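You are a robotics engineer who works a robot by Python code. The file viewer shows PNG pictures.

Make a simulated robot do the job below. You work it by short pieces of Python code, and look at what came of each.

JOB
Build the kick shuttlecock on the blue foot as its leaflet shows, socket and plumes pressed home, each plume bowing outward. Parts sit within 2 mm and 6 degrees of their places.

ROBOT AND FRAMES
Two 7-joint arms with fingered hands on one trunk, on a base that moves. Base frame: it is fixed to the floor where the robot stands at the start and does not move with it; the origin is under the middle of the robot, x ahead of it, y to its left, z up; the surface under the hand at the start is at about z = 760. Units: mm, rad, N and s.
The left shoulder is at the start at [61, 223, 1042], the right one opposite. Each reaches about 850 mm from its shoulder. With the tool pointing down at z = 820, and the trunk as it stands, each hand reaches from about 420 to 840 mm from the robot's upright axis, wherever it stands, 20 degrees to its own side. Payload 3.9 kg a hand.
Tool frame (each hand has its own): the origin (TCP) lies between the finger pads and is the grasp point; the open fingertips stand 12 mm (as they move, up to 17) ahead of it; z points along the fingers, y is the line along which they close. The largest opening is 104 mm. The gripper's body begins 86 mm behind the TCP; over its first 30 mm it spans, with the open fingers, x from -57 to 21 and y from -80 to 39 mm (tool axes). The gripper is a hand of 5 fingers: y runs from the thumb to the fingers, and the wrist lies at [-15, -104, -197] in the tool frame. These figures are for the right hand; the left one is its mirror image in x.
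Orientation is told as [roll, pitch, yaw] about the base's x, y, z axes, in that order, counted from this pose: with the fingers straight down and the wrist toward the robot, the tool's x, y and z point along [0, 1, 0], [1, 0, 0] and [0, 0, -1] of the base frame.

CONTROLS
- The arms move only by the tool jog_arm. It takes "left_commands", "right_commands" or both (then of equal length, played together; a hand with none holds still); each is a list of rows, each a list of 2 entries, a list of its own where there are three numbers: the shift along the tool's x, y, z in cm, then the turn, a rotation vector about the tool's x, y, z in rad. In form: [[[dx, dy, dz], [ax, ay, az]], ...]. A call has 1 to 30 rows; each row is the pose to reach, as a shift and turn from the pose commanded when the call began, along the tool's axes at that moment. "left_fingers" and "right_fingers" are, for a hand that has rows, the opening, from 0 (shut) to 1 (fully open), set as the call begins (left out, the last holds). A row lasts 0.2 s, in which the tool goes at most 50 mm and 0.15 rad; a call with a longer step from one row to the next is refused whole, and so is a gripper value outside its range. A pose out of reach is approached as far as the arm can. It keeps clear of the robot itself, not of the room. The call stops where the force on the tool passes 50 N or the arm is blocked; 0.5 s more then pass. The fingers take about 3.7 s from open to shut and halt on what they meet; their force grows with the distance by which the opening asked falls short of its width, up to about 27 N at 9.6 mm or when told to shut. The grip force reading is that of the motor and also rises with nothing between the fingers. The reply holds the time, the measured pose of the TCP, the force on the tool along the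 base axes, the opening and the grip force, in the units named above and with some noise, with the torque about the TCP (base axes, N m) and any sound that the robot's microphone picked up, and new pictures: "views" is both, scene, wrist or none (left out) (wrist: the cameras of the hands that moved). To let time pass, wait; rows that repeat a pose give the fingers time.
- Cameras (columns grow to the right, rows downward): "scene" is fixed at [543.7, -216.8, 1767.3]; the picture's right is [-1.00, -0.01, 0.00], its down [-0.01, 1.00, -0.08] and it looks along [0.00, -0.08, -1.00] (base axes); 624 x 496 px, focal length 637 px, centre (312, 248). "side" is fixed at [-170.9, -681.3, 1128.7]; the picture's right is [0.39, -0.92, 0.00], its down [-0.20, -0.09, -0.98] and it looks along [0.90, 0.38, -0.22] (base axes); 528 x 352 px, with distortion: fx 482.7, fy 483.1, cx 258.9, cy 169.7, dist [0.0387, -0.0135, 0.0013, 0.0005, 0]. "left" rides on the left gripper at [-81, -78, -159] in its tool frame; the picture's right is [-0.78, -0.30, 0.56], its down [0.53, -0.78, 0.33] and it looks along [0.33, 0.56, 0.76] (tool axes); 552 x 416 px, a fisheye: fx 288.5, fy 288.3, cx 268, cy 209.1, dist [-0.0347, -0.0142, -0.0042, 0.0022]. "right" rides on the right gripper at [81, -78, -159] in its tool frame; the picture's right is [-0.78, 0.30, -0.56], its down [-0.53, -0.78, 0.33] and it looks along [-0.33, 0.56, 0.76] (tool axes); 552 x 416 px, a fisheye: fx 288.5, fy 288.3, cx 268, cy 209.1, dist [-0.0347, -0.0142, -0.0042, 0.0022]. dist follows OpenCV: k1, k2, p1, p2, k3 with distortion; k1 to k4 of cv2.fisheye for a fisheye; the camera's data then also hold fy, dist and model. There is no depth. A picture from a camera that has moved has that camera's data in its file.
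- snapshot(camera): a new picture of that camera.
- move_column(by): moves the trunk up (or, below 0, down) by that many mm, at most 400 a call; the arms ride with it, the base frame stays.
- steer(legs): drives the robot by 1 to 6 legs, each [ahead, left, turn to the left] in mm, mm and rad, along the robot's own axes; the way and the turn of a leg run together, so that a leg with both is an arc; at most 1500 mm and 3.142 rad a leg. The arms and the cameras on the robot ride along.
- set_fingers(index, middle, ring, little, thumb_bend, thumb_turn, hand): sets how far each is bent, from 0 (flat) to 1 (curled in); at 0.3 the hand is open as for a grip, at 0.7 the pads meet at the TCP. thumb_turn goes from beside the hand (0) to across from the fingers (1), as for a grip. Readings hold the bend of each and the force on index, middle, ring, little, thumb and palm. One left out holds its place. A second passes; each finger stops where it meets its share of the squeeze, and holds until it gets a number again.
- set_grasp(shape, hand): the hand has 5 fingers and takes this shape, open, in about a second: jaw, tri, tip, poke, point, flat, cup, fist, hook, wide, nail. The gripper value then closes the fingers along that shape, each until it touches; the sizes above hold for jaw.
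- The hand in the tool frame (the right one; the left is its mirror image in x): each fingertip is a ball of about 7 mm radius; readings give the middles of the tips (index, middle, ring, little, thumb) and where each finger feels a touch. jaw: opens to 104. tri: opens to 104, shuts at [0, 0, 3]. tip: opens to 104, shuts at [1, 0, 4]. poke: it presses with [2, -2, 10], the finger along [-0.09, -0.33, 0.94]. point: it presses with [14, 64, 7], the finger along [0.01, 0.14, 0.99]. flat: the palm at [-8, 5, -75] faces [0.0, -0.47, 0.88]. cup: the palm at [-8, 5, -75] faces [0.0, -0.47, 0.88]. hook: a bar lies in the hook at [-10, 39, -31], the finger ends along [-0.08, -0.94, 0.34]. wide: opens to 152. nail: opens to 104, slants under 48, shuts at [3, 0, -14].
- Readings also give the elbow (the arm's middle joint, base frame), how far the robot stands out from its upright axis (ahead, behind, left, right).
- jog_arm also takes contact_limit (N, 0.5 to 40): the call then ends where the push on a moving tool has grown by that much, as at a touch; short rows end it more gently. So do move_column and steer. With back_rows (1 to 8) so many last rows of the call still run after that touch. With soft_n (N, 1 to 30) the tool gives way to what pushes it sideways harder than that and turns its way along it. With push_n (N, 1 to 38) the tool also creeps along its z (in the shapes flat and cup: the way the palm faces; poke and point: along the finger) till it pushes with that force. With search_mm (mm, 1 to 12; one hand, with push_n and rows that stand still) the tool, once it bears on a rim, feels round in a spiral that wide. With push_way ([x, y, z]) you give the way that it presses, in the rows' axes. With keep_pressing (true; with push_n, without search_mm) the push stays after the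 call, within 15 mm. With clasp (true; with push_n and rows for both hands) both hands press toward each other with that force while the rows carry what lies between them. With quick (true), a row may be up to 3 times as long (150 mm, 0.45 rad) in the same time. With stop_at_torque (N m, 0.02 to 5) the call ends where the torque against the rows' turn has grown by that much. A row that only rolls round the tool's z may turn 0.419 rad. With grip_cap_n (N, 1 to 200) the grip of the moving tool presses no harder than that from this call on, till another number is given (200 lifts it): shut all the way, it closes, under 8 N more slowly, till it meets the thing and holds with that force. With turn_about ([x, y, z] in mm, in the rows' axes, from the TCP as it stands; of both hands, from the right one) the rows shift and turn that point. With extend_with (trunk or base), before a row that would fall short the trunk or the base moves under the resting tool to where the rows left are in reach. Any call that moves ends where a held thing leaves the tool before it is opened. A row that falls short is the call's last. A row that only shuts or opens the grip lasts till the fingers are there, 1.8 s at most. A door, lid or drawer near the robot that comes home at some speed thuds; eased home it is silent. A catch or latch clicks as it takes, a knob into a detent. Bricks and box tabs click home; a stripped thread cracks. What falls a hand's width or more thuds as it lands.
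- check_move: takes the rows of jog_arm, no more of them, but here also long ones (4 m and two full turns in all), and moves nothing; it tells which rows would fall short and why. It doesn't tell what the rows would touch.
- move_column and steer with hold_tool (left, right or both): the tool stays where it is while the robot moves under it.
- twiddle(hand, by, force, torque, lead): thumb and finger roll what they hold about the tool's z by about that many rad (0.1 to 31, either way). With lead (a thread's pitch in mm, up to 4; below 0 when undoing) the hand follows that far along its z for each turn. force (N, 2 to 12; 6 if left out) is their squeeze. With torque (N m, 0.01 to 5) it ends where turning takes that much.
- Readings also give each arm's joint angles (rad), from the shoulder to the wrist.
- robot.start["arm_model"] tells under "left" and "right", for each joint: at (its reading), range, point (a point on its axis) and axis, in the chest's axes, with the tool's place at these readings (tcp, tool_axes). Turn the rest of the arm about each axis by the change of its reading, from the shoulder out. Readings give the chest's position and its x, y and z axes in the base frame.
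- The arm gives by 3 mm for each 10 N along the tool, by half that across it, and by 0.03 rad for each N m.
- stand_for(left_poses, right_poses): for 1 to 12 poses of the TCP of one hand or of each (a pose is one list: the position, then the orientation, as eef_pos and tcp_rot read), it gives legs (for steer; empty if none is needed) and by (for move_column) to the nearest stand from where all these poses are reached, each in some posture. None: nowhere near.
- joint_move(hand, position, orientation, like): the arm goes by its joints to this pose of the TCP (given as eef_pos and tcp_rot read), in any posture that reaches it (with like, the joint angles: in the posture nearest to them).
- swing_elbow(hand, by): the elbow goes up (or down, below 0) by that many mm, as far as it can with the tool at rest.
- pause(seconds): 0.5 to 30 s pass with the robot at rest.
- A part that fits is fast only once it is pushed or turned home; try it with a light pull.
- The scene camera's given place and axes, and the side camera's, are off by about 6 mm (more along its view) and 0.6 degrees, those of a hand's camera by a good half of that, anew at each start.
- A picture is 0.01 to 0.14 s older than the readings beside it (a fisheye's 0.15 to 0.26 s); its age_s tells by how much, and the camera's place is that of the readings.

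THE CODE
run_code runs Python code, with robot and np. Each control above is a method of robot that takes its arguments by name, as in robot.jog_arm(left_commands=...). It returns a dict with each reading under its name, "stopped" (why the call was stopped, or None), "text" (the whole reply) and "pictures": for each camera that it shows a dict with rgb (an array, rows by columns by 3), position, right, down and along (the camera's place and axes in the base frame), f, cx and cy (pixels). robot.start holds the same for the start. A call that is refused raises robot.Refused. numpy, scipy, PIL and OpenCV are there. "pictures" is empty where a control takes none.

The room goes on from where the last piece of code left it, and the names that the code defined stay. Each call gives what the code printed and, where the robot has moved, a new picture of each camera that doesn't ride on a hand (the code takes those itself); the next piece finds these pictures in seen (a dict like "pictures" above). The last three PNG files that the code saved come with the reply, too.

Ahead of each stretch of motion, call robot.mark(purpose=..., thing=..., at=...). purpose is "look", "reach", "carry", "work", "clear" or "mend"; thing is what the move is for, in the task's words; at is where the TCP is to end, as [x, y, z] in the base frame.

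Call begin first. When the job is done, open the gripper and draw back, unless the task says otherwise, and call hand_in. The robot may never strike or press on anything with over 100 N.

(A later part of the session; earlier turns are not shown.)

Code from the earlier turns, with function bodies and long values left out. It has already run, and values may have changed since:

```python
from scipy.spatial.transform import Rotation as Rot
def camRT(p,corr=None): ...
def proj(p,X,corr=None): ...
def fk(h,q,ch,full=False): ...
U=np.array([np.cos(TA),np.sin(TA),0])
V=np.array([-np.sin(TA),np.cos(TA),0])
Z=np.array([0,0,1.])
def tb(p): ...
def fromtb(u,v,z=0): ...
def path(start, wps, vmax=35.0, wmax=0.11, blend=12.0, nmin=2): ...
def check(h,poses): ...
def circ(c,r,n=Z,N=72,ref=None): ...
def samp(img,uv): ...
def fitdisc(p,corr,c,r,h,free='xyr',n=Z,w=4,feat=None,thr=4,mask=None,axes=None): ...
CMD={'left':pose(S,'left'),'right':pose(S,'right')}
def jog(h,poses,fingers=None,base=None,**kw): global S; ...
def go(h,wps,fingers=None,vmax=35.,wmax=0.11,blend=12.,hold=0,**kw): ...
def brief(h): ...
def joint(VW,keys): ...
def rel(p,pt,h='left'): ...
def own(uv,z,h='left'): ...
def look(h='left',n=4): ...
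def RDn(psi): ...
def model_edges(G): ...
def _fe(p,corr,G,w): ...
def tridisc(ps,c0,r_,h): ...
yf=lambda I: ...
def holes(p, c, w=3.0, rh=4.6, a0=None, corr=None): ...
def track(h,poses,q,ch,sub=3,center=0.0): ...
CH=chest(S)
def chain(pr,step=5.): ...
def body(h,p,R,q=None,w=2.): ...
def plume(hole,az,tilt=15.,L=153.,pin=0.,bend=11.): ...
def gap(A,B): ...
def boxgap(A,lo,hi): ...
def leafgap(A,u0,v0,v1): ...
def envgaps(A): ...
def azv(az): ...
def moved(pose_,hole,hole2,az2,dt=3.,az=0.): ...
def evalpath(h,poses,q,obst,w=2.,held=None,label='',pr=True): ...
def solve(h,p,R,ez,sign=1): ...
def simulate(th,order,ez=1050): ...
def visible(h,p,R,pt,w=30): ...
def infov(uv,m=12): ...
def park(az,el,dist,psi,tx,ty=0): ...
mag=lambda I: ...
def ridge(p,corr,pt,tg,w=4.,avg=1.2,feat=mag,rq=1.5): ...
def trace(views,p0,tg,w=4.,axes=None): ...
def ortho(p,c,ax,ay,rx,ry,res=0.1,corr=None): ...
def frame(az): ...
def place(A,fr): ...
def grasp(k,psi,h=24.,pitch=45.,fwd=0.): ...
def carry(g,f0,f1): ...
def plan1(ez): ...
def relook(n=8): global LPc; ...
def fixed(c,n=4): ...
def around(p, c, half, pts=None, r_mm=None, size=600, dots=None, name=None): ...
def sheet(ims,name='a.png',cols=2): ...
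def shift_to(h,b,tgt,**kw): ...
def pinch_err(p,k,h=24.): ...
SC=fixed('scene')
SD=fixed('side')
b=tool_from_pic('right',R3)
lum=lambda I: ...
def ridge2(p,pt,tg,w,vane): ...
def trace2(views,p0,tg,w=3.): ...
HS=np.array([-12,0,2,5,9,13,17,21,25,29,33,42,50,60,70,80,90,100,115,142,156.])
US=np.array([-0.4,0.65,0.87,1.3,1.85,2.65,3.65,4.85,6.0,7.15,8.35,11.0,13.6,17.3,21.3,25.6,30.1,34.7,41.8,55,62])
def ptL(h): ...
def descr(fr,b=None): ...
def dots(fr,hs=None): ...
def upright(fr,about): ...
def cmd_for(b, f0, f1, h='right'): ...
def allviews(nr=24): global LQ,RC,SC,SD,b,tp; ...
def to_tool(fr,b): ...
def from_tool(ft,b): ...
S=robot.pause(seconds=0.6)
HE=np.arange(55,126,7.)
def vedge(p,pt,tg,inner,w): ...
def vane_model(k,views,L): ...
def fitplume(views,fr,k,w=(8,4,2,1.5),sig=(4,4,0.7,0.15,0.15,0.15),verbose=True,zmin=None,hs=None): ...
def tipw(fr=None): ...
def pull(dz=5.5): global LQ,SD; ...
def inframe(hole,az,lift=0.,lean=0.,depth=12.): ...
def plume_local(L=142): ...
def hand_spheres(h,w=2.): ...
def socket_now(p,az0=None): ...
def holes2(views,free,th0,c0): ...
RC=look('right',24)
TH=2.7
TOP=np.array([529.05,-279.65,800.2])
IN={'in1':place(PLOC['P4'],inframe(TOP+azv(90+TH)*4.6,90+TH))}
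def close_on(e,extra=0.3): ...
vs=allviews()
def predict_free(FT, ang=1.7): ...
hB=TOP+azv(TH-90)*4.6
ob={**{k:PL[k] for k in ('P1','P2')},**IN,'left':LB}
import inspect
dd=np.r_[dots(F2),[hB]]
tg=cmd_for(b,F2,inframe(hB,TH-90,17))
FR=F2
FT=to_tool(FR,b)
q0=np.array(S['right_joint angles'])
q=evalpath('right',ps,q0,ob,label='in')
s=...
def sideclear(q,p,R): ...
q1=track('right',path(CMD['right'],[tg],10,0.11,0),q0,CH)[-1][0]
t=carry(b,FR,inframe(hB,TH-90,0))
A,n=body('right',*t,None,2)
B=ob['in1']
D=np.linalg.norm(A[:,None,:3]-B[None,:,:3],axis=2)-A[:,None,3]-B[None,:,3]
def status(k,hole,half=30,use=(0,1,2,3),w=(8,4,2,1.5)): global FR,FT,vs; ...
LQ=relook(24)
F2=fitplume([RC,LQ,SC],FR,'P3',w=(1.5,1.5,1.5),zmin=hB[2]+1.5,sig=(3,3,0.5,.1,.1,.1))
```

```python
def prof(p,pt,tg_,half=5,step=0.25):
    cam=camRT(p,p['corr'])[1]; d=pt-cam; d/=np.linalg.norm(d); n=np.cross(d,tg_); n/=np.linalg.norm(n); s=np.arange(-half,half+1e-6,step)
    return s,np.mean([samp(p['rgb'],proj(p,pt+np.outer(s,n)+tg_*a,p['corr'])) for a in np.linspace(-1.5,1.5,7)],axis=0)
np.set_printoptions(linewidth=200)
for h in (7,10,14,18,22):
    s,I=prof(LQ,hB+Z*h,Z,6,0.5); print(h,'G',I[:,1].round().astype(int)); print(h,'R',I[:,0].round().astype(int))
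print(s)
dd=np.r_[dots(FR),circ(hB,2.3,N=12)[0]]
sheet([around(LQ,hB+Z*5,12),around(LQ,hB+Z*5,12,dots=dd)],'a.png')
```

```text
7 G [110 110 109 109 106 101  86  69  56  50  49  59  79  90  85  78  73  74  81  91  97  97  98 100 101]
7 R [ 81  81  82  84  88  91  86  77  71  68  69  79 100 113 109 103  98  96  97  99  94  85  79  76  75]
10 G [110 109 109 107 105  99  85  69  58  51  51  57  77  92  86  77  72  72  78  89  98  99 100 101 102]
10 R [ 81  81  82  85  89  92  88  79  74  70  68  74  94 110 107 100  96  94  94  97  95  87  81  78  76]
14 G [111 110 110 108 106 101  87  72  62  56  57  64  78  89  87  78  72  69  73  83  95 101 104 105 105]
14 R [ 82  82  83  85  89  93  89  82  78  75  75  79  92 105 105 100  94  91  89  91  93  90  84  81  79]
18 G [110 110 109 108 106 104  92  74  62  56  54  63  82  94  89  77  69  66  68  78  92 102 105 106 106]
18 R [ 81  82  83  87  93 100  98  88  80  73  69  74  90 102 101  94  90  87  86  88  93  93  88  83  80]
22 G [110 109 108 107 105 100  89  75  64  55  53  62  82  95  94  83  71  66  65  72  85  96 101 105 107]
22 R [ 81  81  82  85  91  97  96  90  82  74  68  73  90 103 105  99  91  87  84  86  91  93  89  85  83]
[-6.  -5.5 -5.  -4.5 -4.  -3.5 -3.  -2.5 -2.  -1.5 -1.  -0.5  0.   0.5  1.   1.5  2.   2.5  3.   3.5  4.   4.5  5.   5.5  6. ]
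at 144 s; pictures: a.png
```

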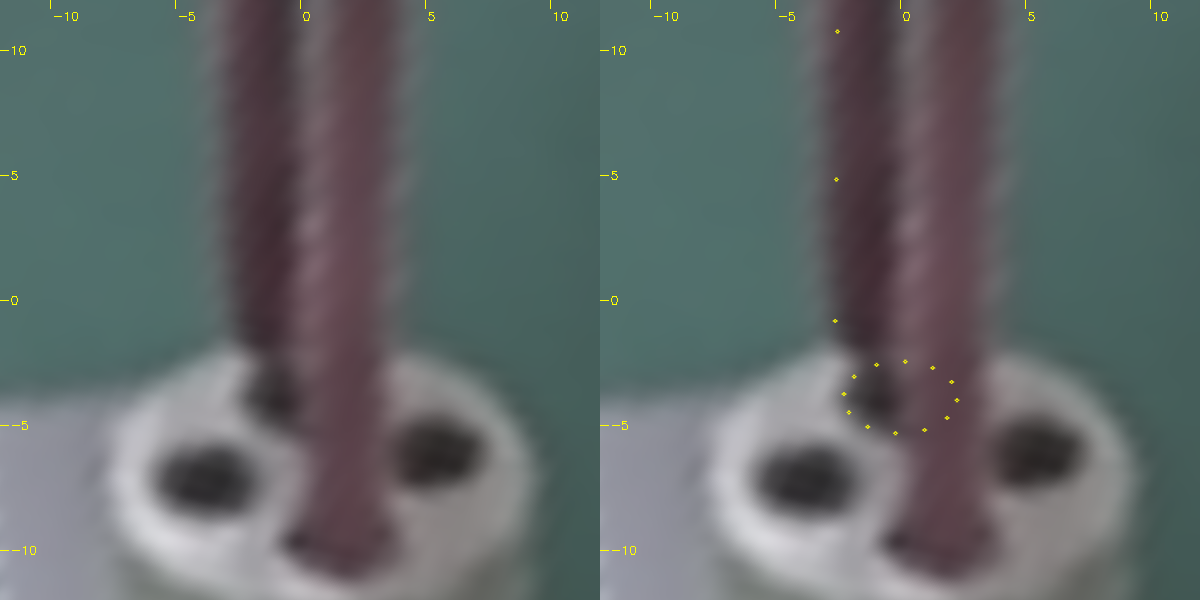

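```python
tA=b[0]+b[1]@np.array([-25.44,5.46,28.17]); tB=tipw(); print(tb(tA),tb(tB))
est=(tA+tB)/2; est=est+U*(2.0-tb(est)[0]); print(tb(est))
FR=(FR[0]+est-tB,FR[1]); FT=to_tool(FR,b)
c0=CMD['right']; d=hB+Z*1.0-est; print(d)
ps=[(c0[0]+d*[1,1,0]*k+Z*d[2]*m,c0[1]) for k,m in ((0.7,0.35),(1,0.7),(1,1),(1,1),(1,1))]
if check('right',ps):
    jog('right',ps); brief('right')
    status('P3',hB,14,use=(0,2))
```

```text
[  1.271  -3.102 804.959] [  2.914  -3.339 804.981]
[  2.     -3.221 804.97 ]
[-1.963 -0.228 -3.77 ]
every row is in reach
t 144.8 stop: None | pos [527.5, -289.9, 840.4] rot [0.779, 0.302, -1.283] err [-0.5  0.6 -0.1] [ 1. -3. -2.] F [-0.6, 0.4, 0.0] w 0.0 g 4.4 ff [5.5, 0.1, 0.0, 0.0, 4.6, 0.1] elbow [354.4, -572.7, 945.6]
   q [1.391, 0.555, -1.358, 2.215, 0.557, -1.965, 3.021] tips [[1.9, 3.2, 4.4], [-9.7, -2.5, -55.0], [0.1, -9.3, 2.7]] {'left_mean force': [-0.27, -0.07, 0.26], 'right_mean force': [0.01, -0.18, 0.05], 'right_touch': [[1.1, -1.0, 0.7], None, None, None, [0.2, -3.3, 1.0]]}
pnp 211 med 0.08 [0.4   0.787 1.422] [-3.714 -0.113  1.155]
tool by picture [ 527.916 -289.893  838.713] [ 0.776  0.305 -1.282]
pnp 218 med 0.07 [-1.66   0.931  1.519] [-1.001  4.803 -0.819]
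fit [('right', 0, 3, 17), ('scene', 0, 11, 22)] med 0.09 sd [0.34 0.31 0.45 0.3  0.27 0.43]
pin tip [  1.58  -4.01 801.03] lean u,v deg [-0.9  0. ] bow az -87.8 | in tool: grip [-0.91 -2.03  1.9 ] tip [-24.21   6.73  28.63]
hole [  0.2   -4.03 800.2 ]
{'P1': (69.6, 'index'), 'P2': (127.7, 'index'), 'in1': (2.9, 'thumb'), 'left': (164.9, 'index')}
at 145 s; pictures: scene, side, a.png
```

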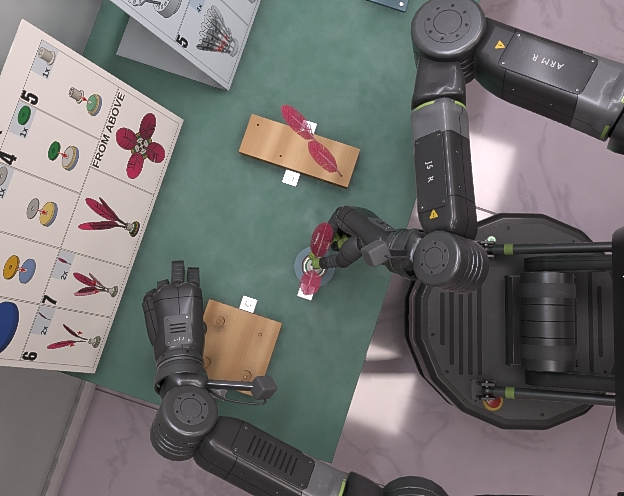

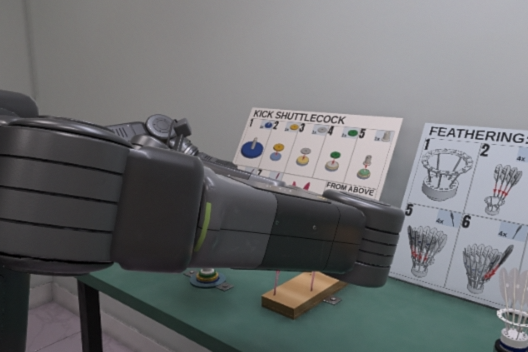

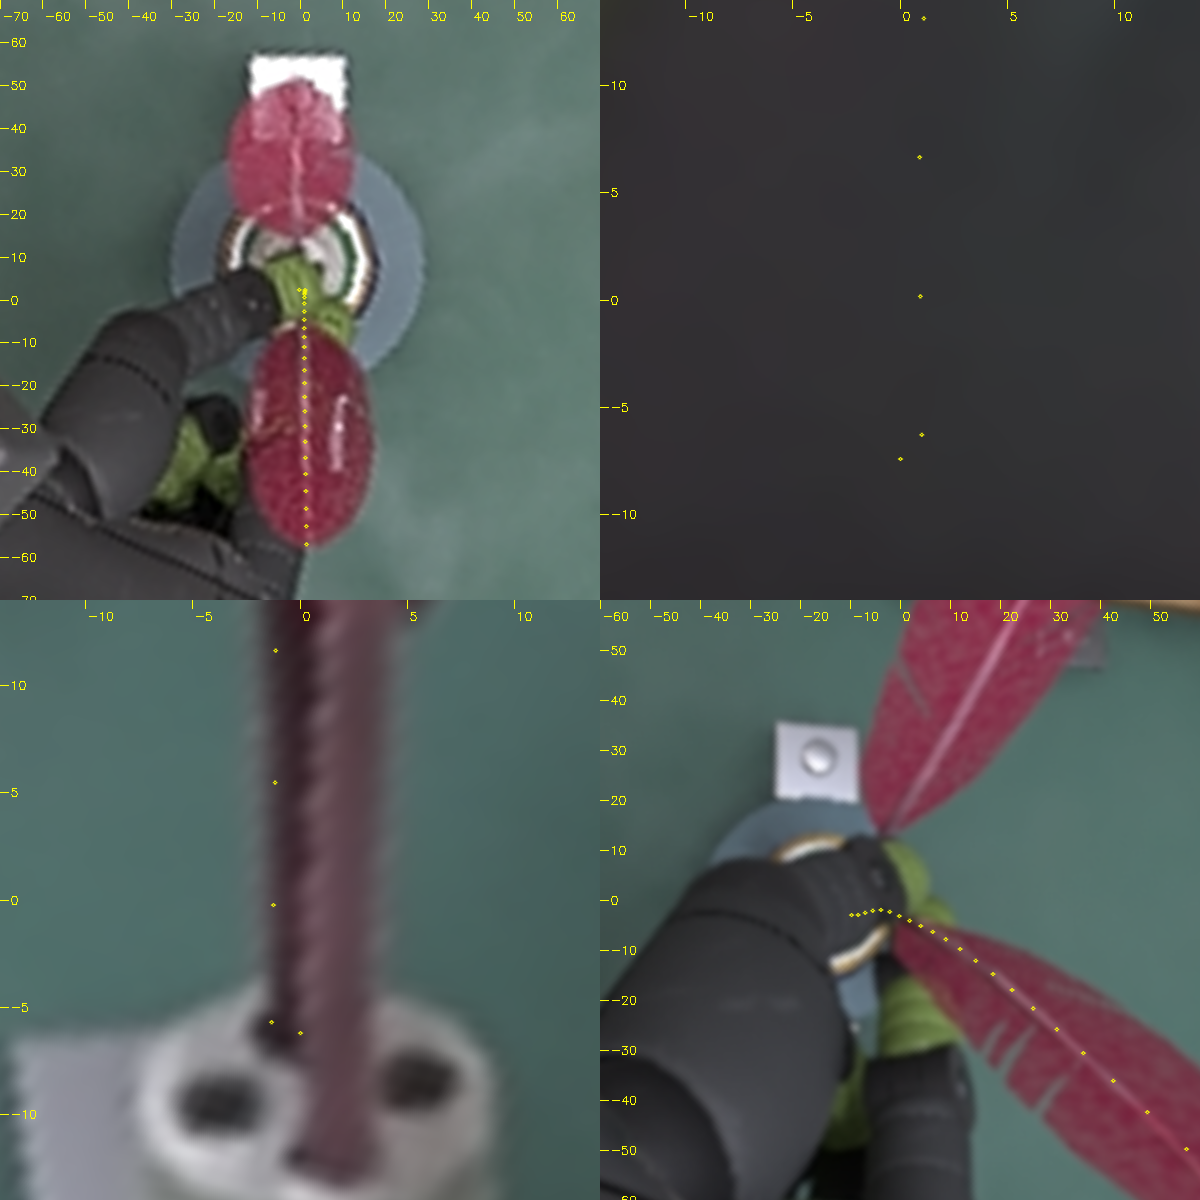

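```python
c0=CMD['right']
ps=[(c0[0]-U*0.3-Z*k,c0[1]) for k in (1.5,3.5,6,8.5,10.5,10.5,10.5)]
if check('right',ps):
    jog('right',ps,contact_limit=2); brief('right')
    status('P3',hB,20,use=(0,2))
```

```text
every row is in reach
t 146.4 stop: None | pos [527.5, -290.1, 829.3] rot [0.779, 0.3, -1.283] err [-0.2  0.3 -0.7] [-1. -4. -2.] F [0.4, -0.7, 0.1] w 0.0 g 2.7 ff [4.2, 0.0, 0.0, 0.0, 3.5, 0.0] elbow [351.1, -569.2, 939.1]
   q [1.368, 0.557, -1.375, 2.208, 0.527, -1.95, 3.025] tips [[1.9, 3.2, 4.4], [-8.7, -2.9, -53.8], [0.1, -9.3, 2.7]] {'left_mean force': [-0.27, 0.12, -0.35], 'right_mean force': [-0.09, -0.21, 0.22], 'right_touch': [[0.6, -0.5, -0.3], None, None, None, [-0.6, -3.9, 1.4]]}
pnp 208 med 0.08 [0.534 1.484 0.336] [-4.271 -0.468  1.218]
tool by picture [ 526.587 -289.024  827.717] [ 0.776  0.304 -1.283]
pnp 218 med 0.07 [-1.621  0.833  1.434] [-0.979  4.762 -0.823]
fit [('right', 0, 6, 19), ('scene', 0, 11, 22)] med 0.1 sd [0.39 0.31 0.98 0.31 0.31 0.51]
pin tip [  1.19  -3.22 789.54] lean u,v deg [-1.6 -0.4] bow az -86.8 | in tool: grip [-0.72 -1.51  2.64] tip [-23.65   7.18  29.7 ]
hole [  0.2   -4.03 800.2 ]
{'P1': (67.9, 'index'), 'P2': (126.6, 'index'), 'in1': (0.6, 'thumb'), 'left': (166.2, 'cam')}
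at 146 s; pictures: scene, side, a.png
```

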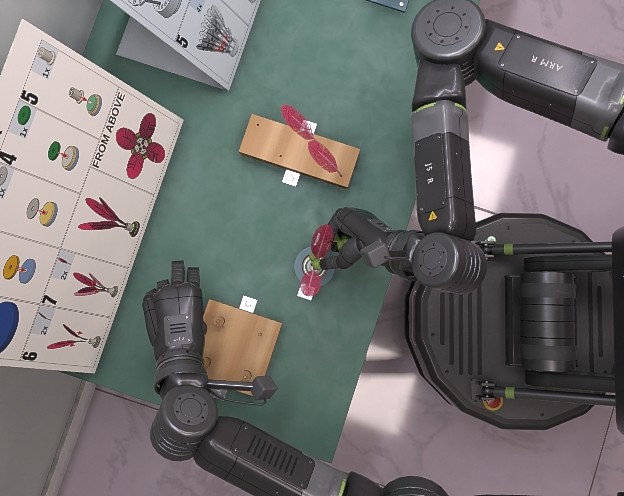

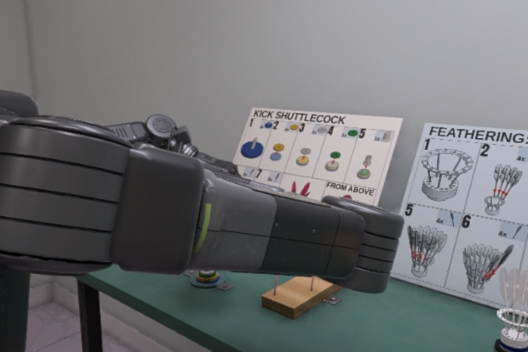

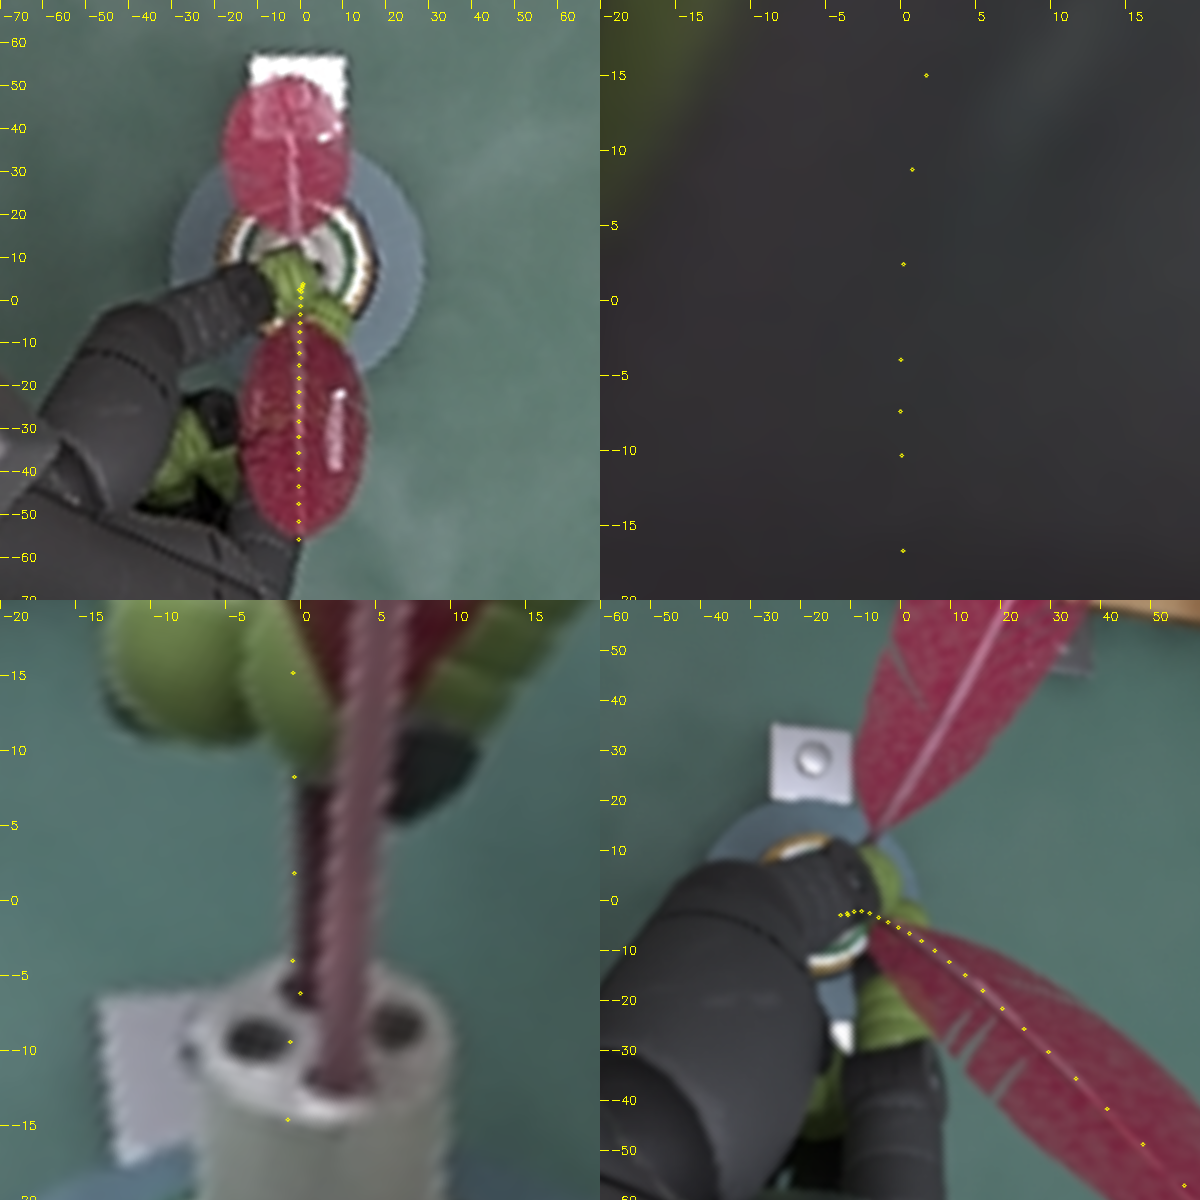

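```python
c,th=holes2([(LQ,[0,1])],[0,180],TH,TOP-U*0.8); print(tb(c),th)
F1=fitplume([RC,LQ,SC],inframe(c+azv(th+90)*4.6,th+90),'P4',w=(4,2,1.5),zmin=802); descr(F1)
print(IN.keys() if hasattr(IN,'keys') else type(IN))
sheet([around(LQ,TOP-Z*20,36),around(SD,TOP-Z*30,36)],'a.png')
```

```text
[ -0.917   0.597 800.2  ] 0.4808549486752207
fit [('right', 0, 11, 18), ('left', 3, 7, 4), ('scene', 0, 11, 20)] med 0.21 sd [0.49 0.27 0.99 0.39 0.61 0.87]
pin tip [ -0.98   4.64 786.29] lean u,v deg [-0.8  2.6] bow az 89.6 
dict_keys(['in1'])
at 146 s; pictures: a.png
```

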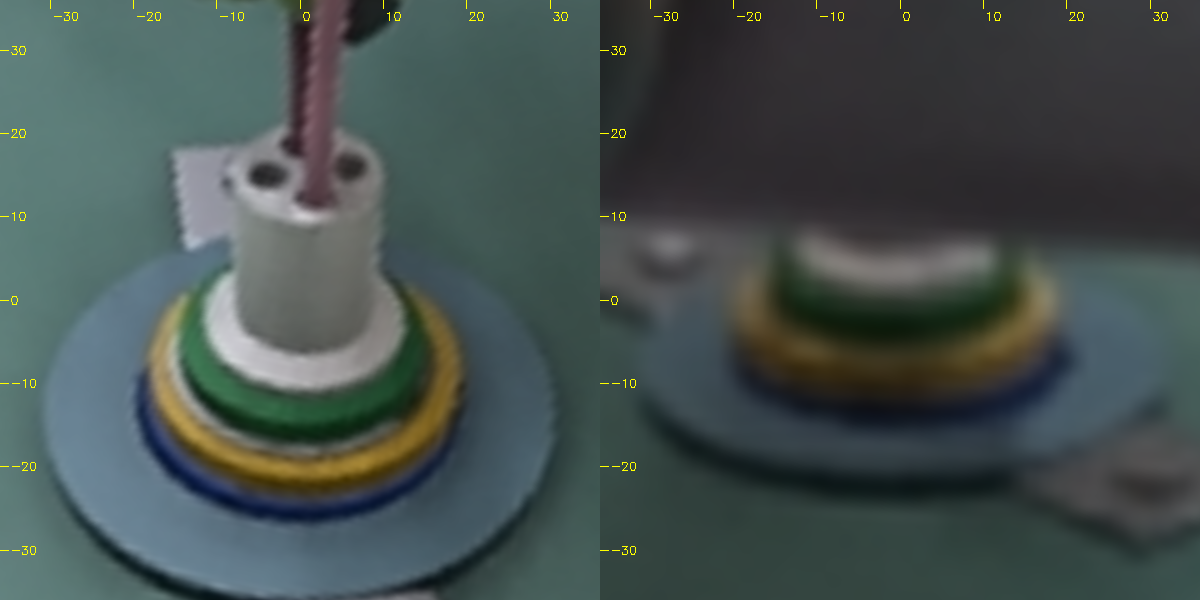

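```python
robot.mark(purpose='work',thing='second plume (press home)',at=[float(x) for x in (b[0]-Z*3).round()])
c0=CMD['right']; M=Rot.from_rotvec(Z*np.radians(-1.0)).as_matrix(); pc=hB+M@(c0[0]-hB)+U*0.7-V*0.3
ps=[(pc-Z*k,M@c0[1]) for k in (0.7,1.8,3,4.5,5.5,5.5,5.5)]
if check('right',ps):
    jog('right',ps,contact_limit=3.5); brief('right'); print([l for l in S['text'].split('\n') if 'heard' in l or 'sound' in l])
    status('P3',hB,20,use=(0,2))
```

```text
every row is in reach
t 148.3 stop: None | pos [528.0, -291.3, 826.5] rot [0.776, 0.3, -1.301] err [-0.2 -0.4  2. ] [-2. -1. -2.] F [2.0, 0.7, 3.3] w 0.0 g 5.7 ff [7.0, 0.1, 0.0, 0.0, 6.1, 0.0] elbow [350.1, -568.1, 928.7]
   q [1.342, 0.546, -1.356, 2.201, 0.506, -1.969, 3.023] tips [[2.4, 1.2, 3.7], [-8.9, -3.3, -57.2], [1.7, -8.8, 3.3]] {'left_mean force': [0.05, 0.14, 0.18], 'right_mean force': [0.58, 0.06, 2.9], 'right_touch': [[0.7, -0.9, -1.3], None, None, None, [0.3, -2.8, 1.7]], 'heard': 'snap'}
['heard: snap']
pnp 207 med 0.08 [0.837 1.811 0.58 ] [-4.161  0.716 -0.186]
tool by picture [ 527.966 -290.21   824.492] [ 0.776  0.306 -1.301]
pnp 219 med 0.07 [-1.565  1.111  1.48 ] [-1.141  4.587 -0.913]
fit [('right', 0, 5, 19), ('scene', 0, 10, 21)] med 0.1 sd [0.37 0.37 0.76 0.34 0.31 0.45]
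pin tip [  0.7   -4.76 789.42] lean u,v deg [-1.2  0.2] bow az -88.3 | in tool: grip [-0.14 -3.17 -0.66] tip [-23.37   5.78  26.05]
hole [  0.2   -4.03 800.2 ]
{'P1': (66.5, 'index'), 'P2': (125.1, 'index'), 'in1': (0.3, 'thumb'), 'left': (164.6, 'cam')}
at 148 s; pictures: scene, side, a.png
```

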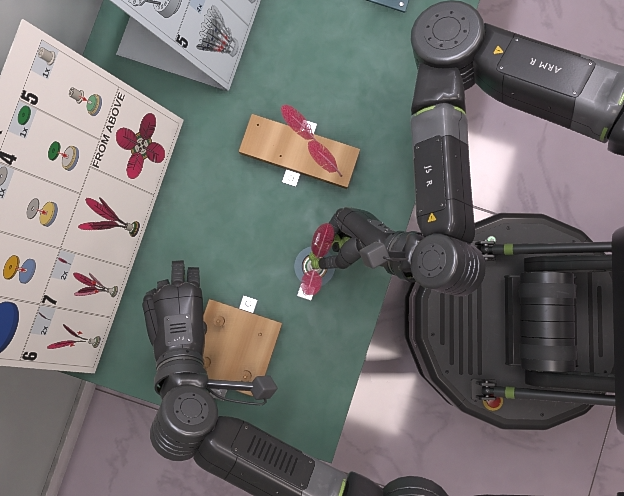

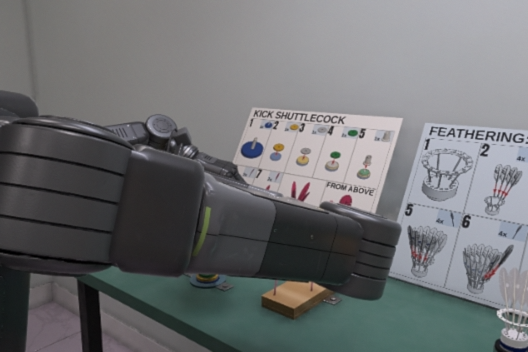

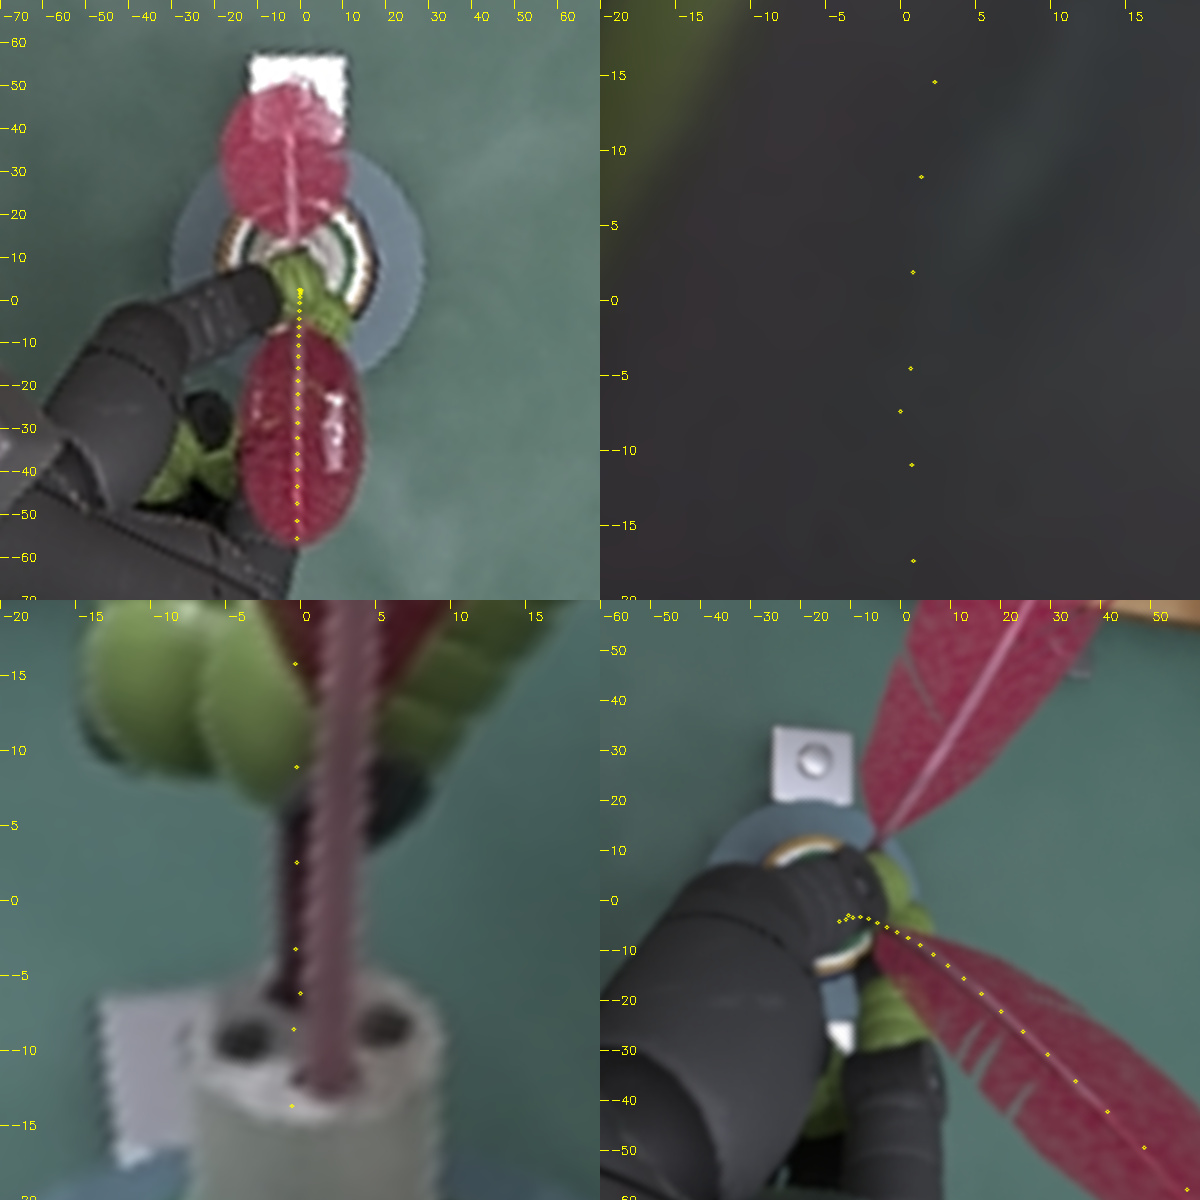

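```python
robot.mark(purpose='work',thing='second plume (light pull to check)',at=[float(x) for x in (b[0]+Z*5).round()])
pull(6.5)
```

```text
t 149.4 stop: None | pos [528.7, -291.0, 831.6] rot [0.775, 0.302, -1.3] err [ 0.5 -0.1  0.6] [-0.  0. -0.] F [0.4, 0.7, -0.1] w 0.0 g 2.7 ff [4.0, 0.1, 0.1, 0.1, 3.3, 0.0] elbow [351.5, -570.4, 931.0]
   q [1.349, 0.545, -1.346, 2.203, 0.518, -1.977, 3.016] tips [[2.0, 2.7, 4.1], [-9.2, -3.2, -54.4], [-0.2, -9.2, 3.3]] {'left_mean force': [-0.04, -0.1, 0.19], 'right_mean force': [-0.08, 0.07, -0.16], 'right_touch': [[1.1, -0.9, -1.3], None, None, None, [-1.0, -4.1, -1.2]]}
pnp 216 med 0.11 [-1.654  0.771  1.49 ] [-1.079  4.859 -0.779]
green top z 774.4
green top z 775.02
at 150 s; pictures: scene, side, a.png
```

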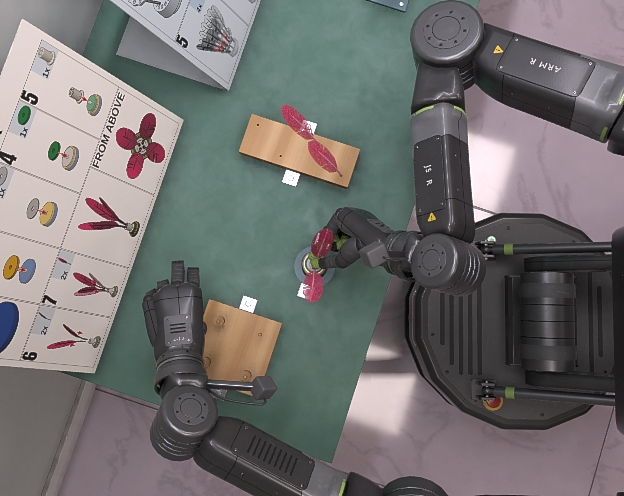

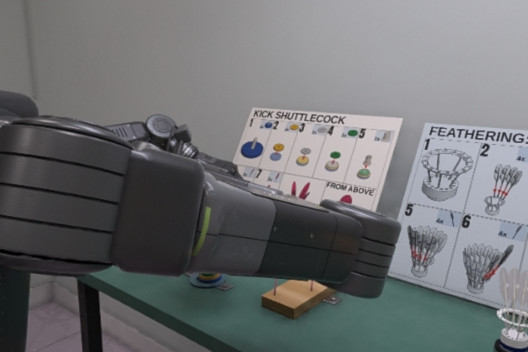

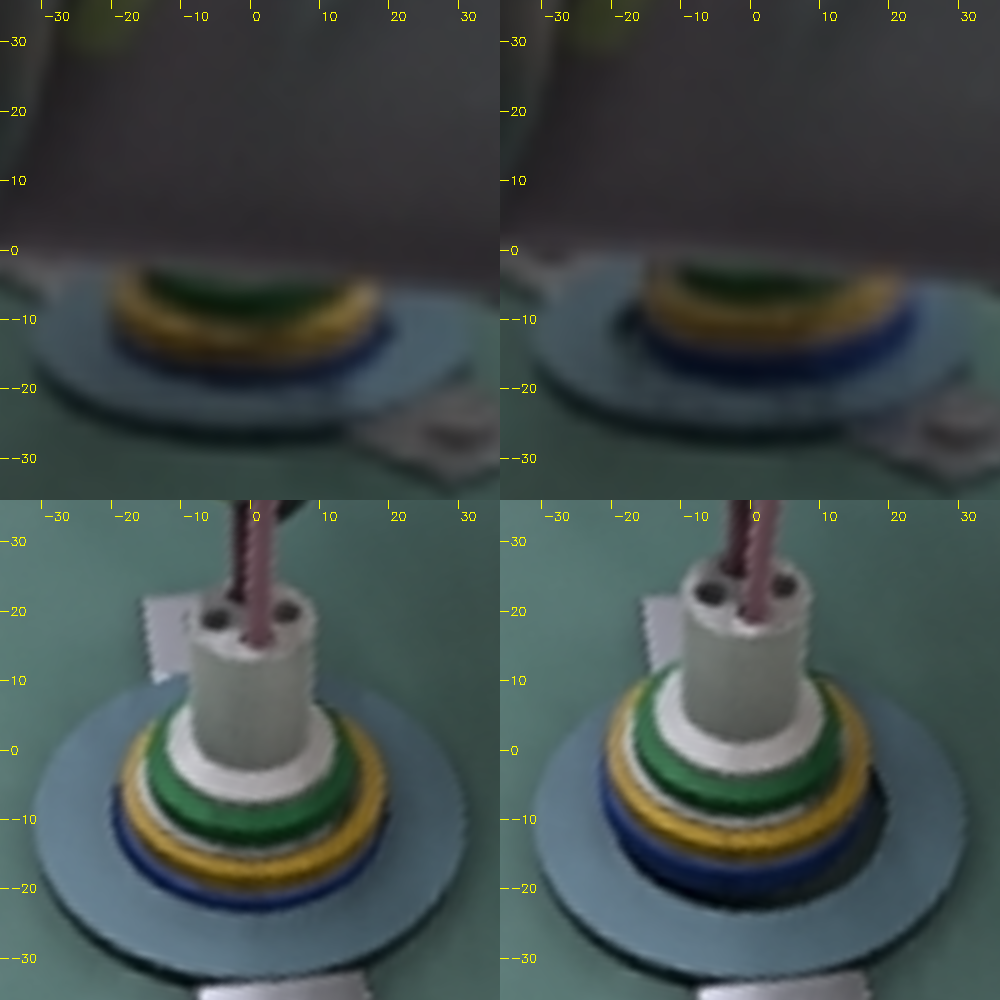

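```python
FRh,FTh,bh=FR,FT,b
vs_home=vs
F1h=fitplume(vs_home[:3],inframe(TOP+azv(TH+90)*4.6,TH+90),'P4',w=(4,2,1.5),zmin=802); descr(F1h)
status('P3',hB+Z*3,36,use=(0,2))
F1=fitplume([RC,LQ,SC],F1h,'P4',w=(14,10,6,4,2,1.5),zmin=806,sig=(4,4,3,.15,.15,.15)); descr(F1)
sheet([around(SC,TOP-Z*30,45),around(RC,TOP-Z*30,45),around(LQ,TOP-Z*20,45),around(SD,TOP-Z*30,45)],'b.png')
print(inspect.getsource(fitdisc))
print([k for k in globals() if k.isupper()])
```

```text
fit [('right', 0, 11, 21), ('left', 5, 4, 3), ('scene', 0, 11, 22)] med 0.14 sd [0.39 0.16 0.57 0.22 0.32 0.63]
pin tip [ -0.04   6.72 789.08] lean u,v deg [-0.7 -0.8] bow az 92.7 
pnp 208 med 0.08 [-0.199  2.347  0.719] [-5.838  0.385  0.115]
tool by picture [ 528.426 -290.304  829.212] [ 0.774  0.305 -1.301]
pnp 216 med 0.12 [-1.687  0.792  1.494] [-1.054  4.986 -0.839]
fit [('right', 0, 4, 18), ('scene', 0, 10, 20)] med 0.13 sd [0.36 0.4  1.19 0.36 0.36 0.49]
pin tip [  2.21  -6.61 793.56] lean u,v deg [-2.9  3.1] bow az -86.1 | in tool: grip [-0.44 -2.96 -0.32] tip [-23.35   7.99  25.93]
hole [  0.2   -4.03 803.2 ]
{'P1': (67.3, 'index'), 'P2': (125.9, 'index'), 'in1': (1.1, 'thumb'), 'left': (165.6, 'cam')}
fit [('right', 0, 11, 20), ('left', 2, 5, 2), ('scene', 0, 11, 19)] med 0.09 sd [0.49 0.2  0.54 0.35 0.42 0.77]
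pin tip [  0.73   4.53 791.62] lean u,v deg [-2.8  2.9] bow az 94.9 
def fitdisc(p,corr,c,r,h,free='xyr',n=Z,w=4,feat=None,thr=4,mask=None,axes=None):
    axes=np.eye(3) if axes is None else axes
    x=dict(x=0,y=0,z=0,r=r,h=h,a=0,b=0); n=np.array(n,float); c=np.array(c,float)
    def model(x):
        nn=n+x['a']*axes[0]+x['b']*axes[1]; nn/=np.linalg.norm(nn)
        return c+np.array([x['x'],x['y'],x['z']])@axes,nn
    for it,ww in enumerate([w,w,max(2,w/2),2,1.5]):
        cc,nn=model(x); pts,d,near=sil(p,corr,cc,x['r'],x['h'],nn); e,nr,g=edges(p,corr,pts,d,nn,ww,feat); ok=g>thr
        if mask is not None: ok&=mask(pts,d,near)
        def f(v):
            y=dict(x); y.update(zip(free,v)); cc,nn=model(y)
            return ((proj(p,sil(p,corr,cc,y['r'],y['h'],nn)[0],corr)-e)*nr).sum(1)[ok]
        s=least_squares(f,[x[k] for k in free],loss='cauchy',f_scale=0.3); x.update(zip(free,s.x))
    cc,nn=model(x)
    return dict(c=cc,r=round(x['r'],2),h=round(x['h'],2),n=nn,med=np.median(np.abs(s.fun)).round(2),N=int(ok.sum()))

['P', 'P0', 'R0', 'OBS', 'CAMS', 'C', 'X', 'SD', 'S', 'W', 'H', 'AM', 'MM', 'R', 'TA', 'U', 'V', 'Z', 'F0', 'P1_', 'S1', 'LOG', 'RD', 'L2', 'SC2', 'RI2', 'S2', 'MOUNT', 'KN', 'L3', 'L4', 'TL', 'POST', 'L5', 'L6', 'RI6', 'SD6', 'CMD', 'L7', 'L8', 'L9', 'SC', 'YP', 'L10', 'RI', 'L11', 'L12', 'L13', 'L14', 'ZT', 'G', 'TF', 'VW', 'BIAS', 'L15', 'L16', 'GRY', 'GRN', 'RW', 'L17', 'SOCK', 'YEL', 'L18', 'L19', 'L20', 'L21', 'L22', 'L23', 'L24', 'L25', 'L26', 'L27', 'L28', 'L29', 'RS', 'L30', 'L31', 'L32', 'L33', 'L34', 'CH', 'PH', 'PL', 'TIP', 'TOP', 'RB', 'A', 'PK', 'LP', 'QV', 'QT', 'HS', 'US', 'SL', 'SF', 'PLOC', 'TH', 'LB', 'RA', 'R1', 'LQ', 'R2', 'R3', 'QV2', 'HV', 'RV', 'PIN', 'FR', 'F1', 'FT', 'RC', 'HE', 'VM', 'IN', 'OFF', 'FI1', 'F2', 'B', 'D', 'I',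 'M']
at 150 s; pictures: a.png, b.png
```

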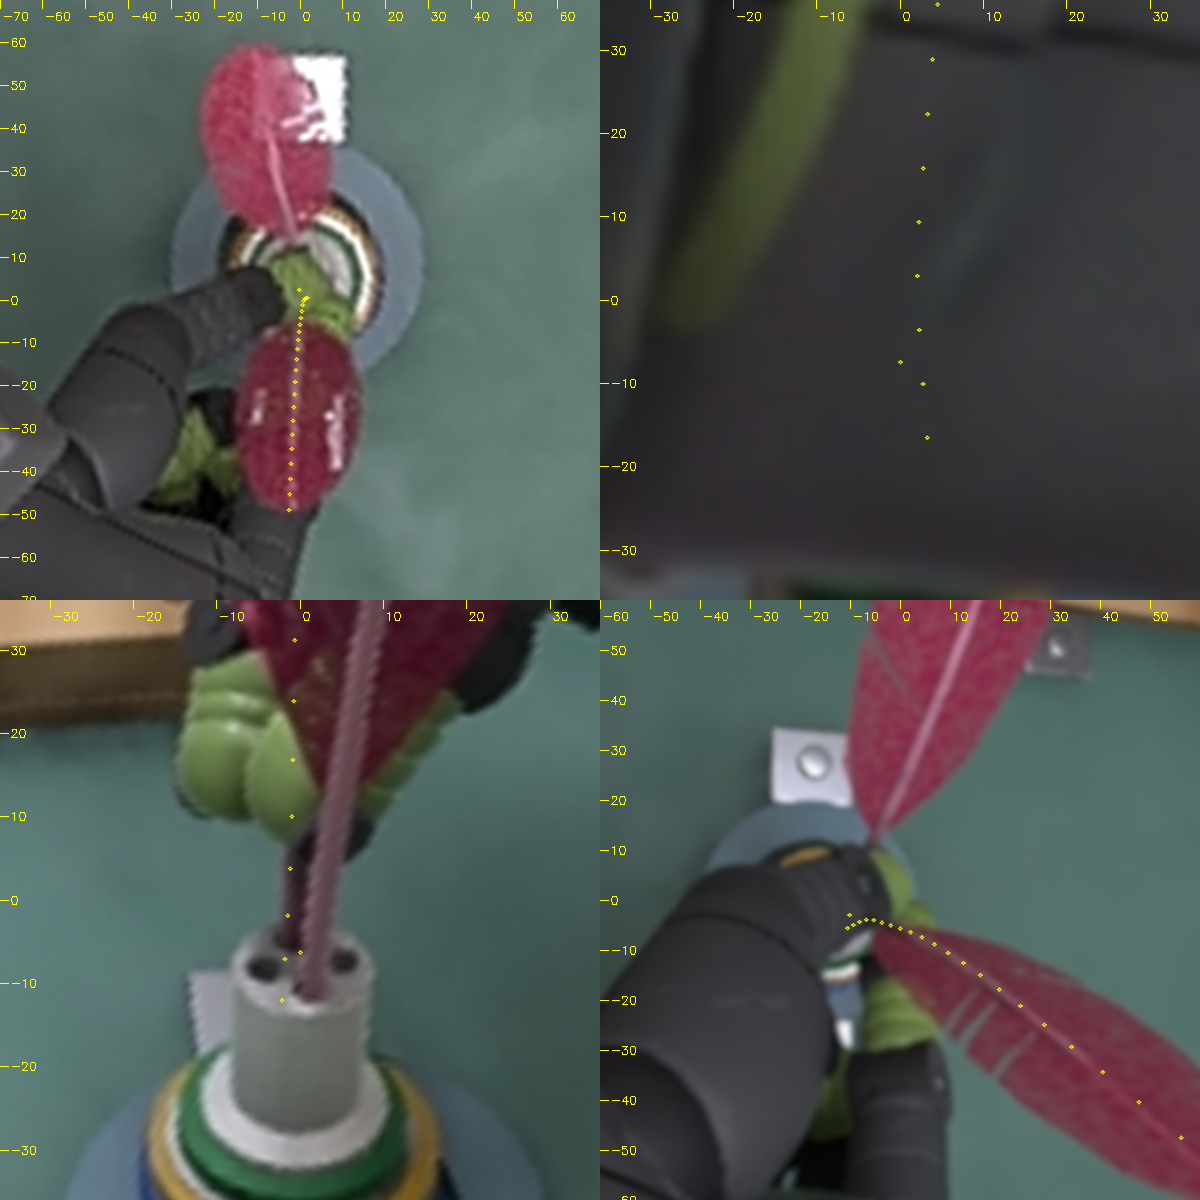

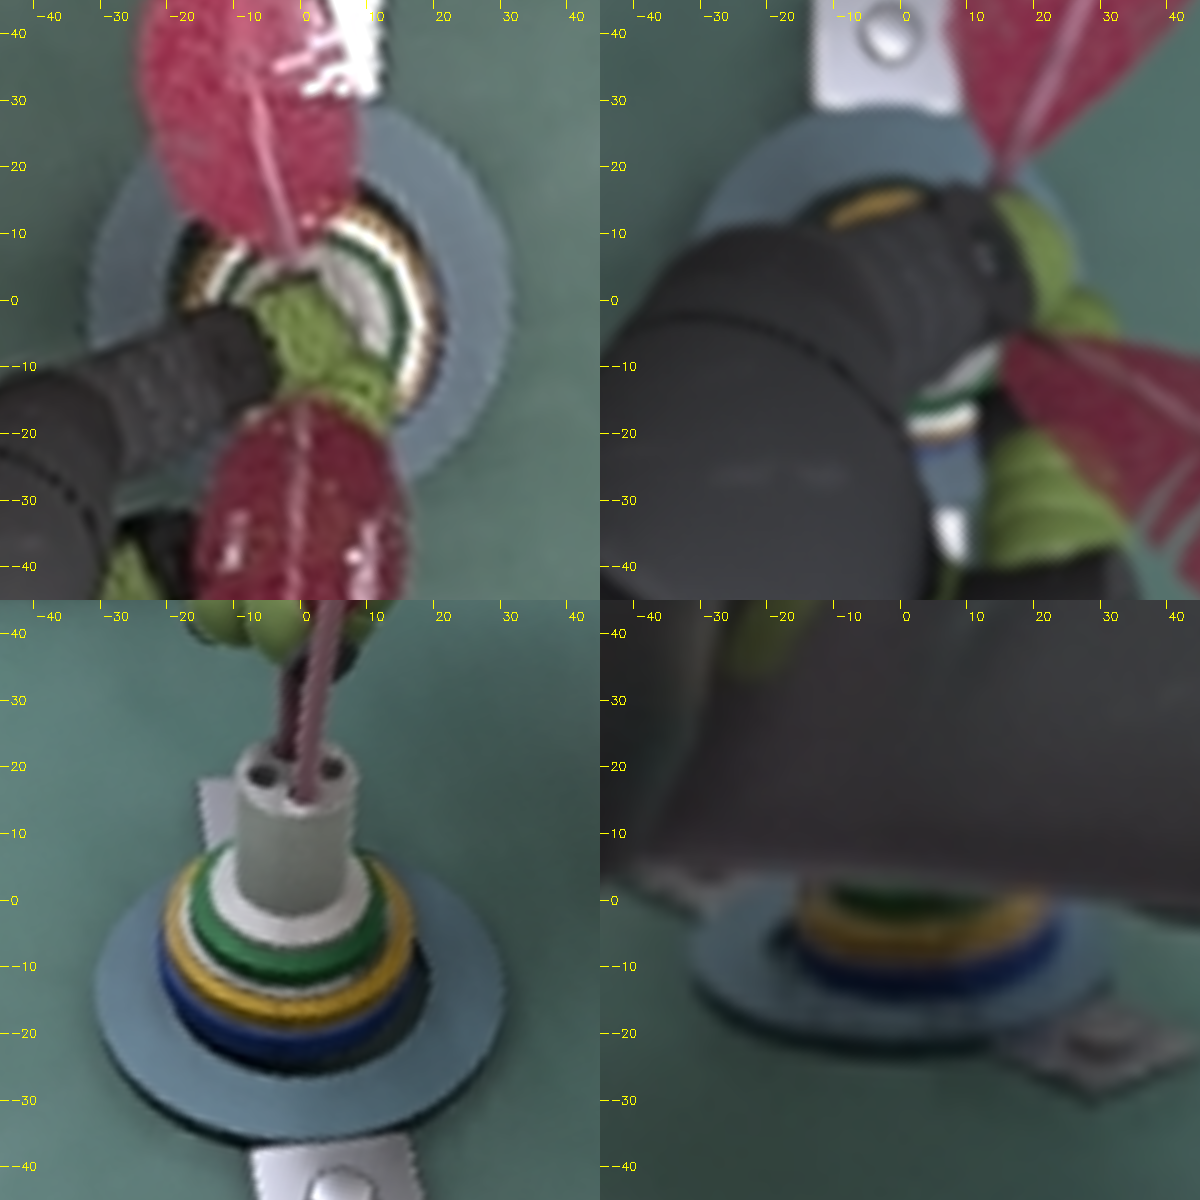

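```python
footc=np.r_[TOP[:2],762.]
def rel(f0,f1,pt): M=f1[1]@f0[1].T; return f1[0]+M@(pt-f0[0]),Rot.from_matrix(M).as_rotvec()
a1,r1=rel(F1h,F1,footc); a2,r2=rel(FRh,FR,footc); print(tb(a1),tb(a2),np.degrees(r1),np.degrees(r2))
a=(a1+a2)/2; r=(r1+r2)/2; r[2]=0; M=Rot.from_rotvec(-r).as_matrix()
nest=fromtb(np.array([0,0,a[2]])) if True else None
c0=CMD['right']; t=(nest+M@(b[0]-a)); tgt=(c0[0]+t-b[0],M@c0[1]); print(tb(t)-tb(b[0]))
ps=path(c0,[tgt],3,0.025,0); print(len(ps))
ok=check('right',ps+[(tgt[0]-Z*4,tgt[1])])
q=evalpath('right',ps+[(tgt[0]-Z*4,tgt[1])],np.array(S['right_joint angles']),{k:ob[k] for k in ('P1','P2')},label='level'); print(q.round(2))
```

```text
[  1.991  -3.357 765.028] [  2.113  -2.729 765.893] [-4.205 -0.846  2.2  ] [-3.345 -0.703  2.245]
Traceback (most recent call last):
  File "code110", line 5, in <module>
    nest=fromtb(np.array([0,0,a[2]])) if True else None
         ~~~~~~^^^^^^^^^^^^^^^^^^^^^^
TypeError: fromtb() missing 1 required positional argument: 'v'
at 150 s; pictures: none, as the robot has not moved
```

```python
nest=fromtb(0,0,a[2]); print(nest)
c0=CMD['right']; t=(nest+M@(b[0]-a)); tgt=(c0[0]+t-b[0],M@c0[1]); print(tb(t)-tb(b[0]))
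ps=path(c0,[tgt],3,0.025,0); print(len(ps))
ok=check('right',ps+[(tgt[0]-Z*4,tgt[1])])
q=evalpath('right',ps+[(tgt[0]-Z*4,tgt[1])],np.array(S['right_joint angles']),{k:ob[k] for k in ('P1','P2')},label='level'); print(q.round(2))
```

```text
[ 528.9  -280.2   765.46]
[ 0.018 -0.692 -0.557]
5
every row is in reach
level 6 ik True margin 0.03 j 6 elbow [-106. -333.  886.] {}
[ 1.16  0.54 -1.15  2.21  0.42 -1.97  2.88]
at 150 s; pictures: scene, side
```

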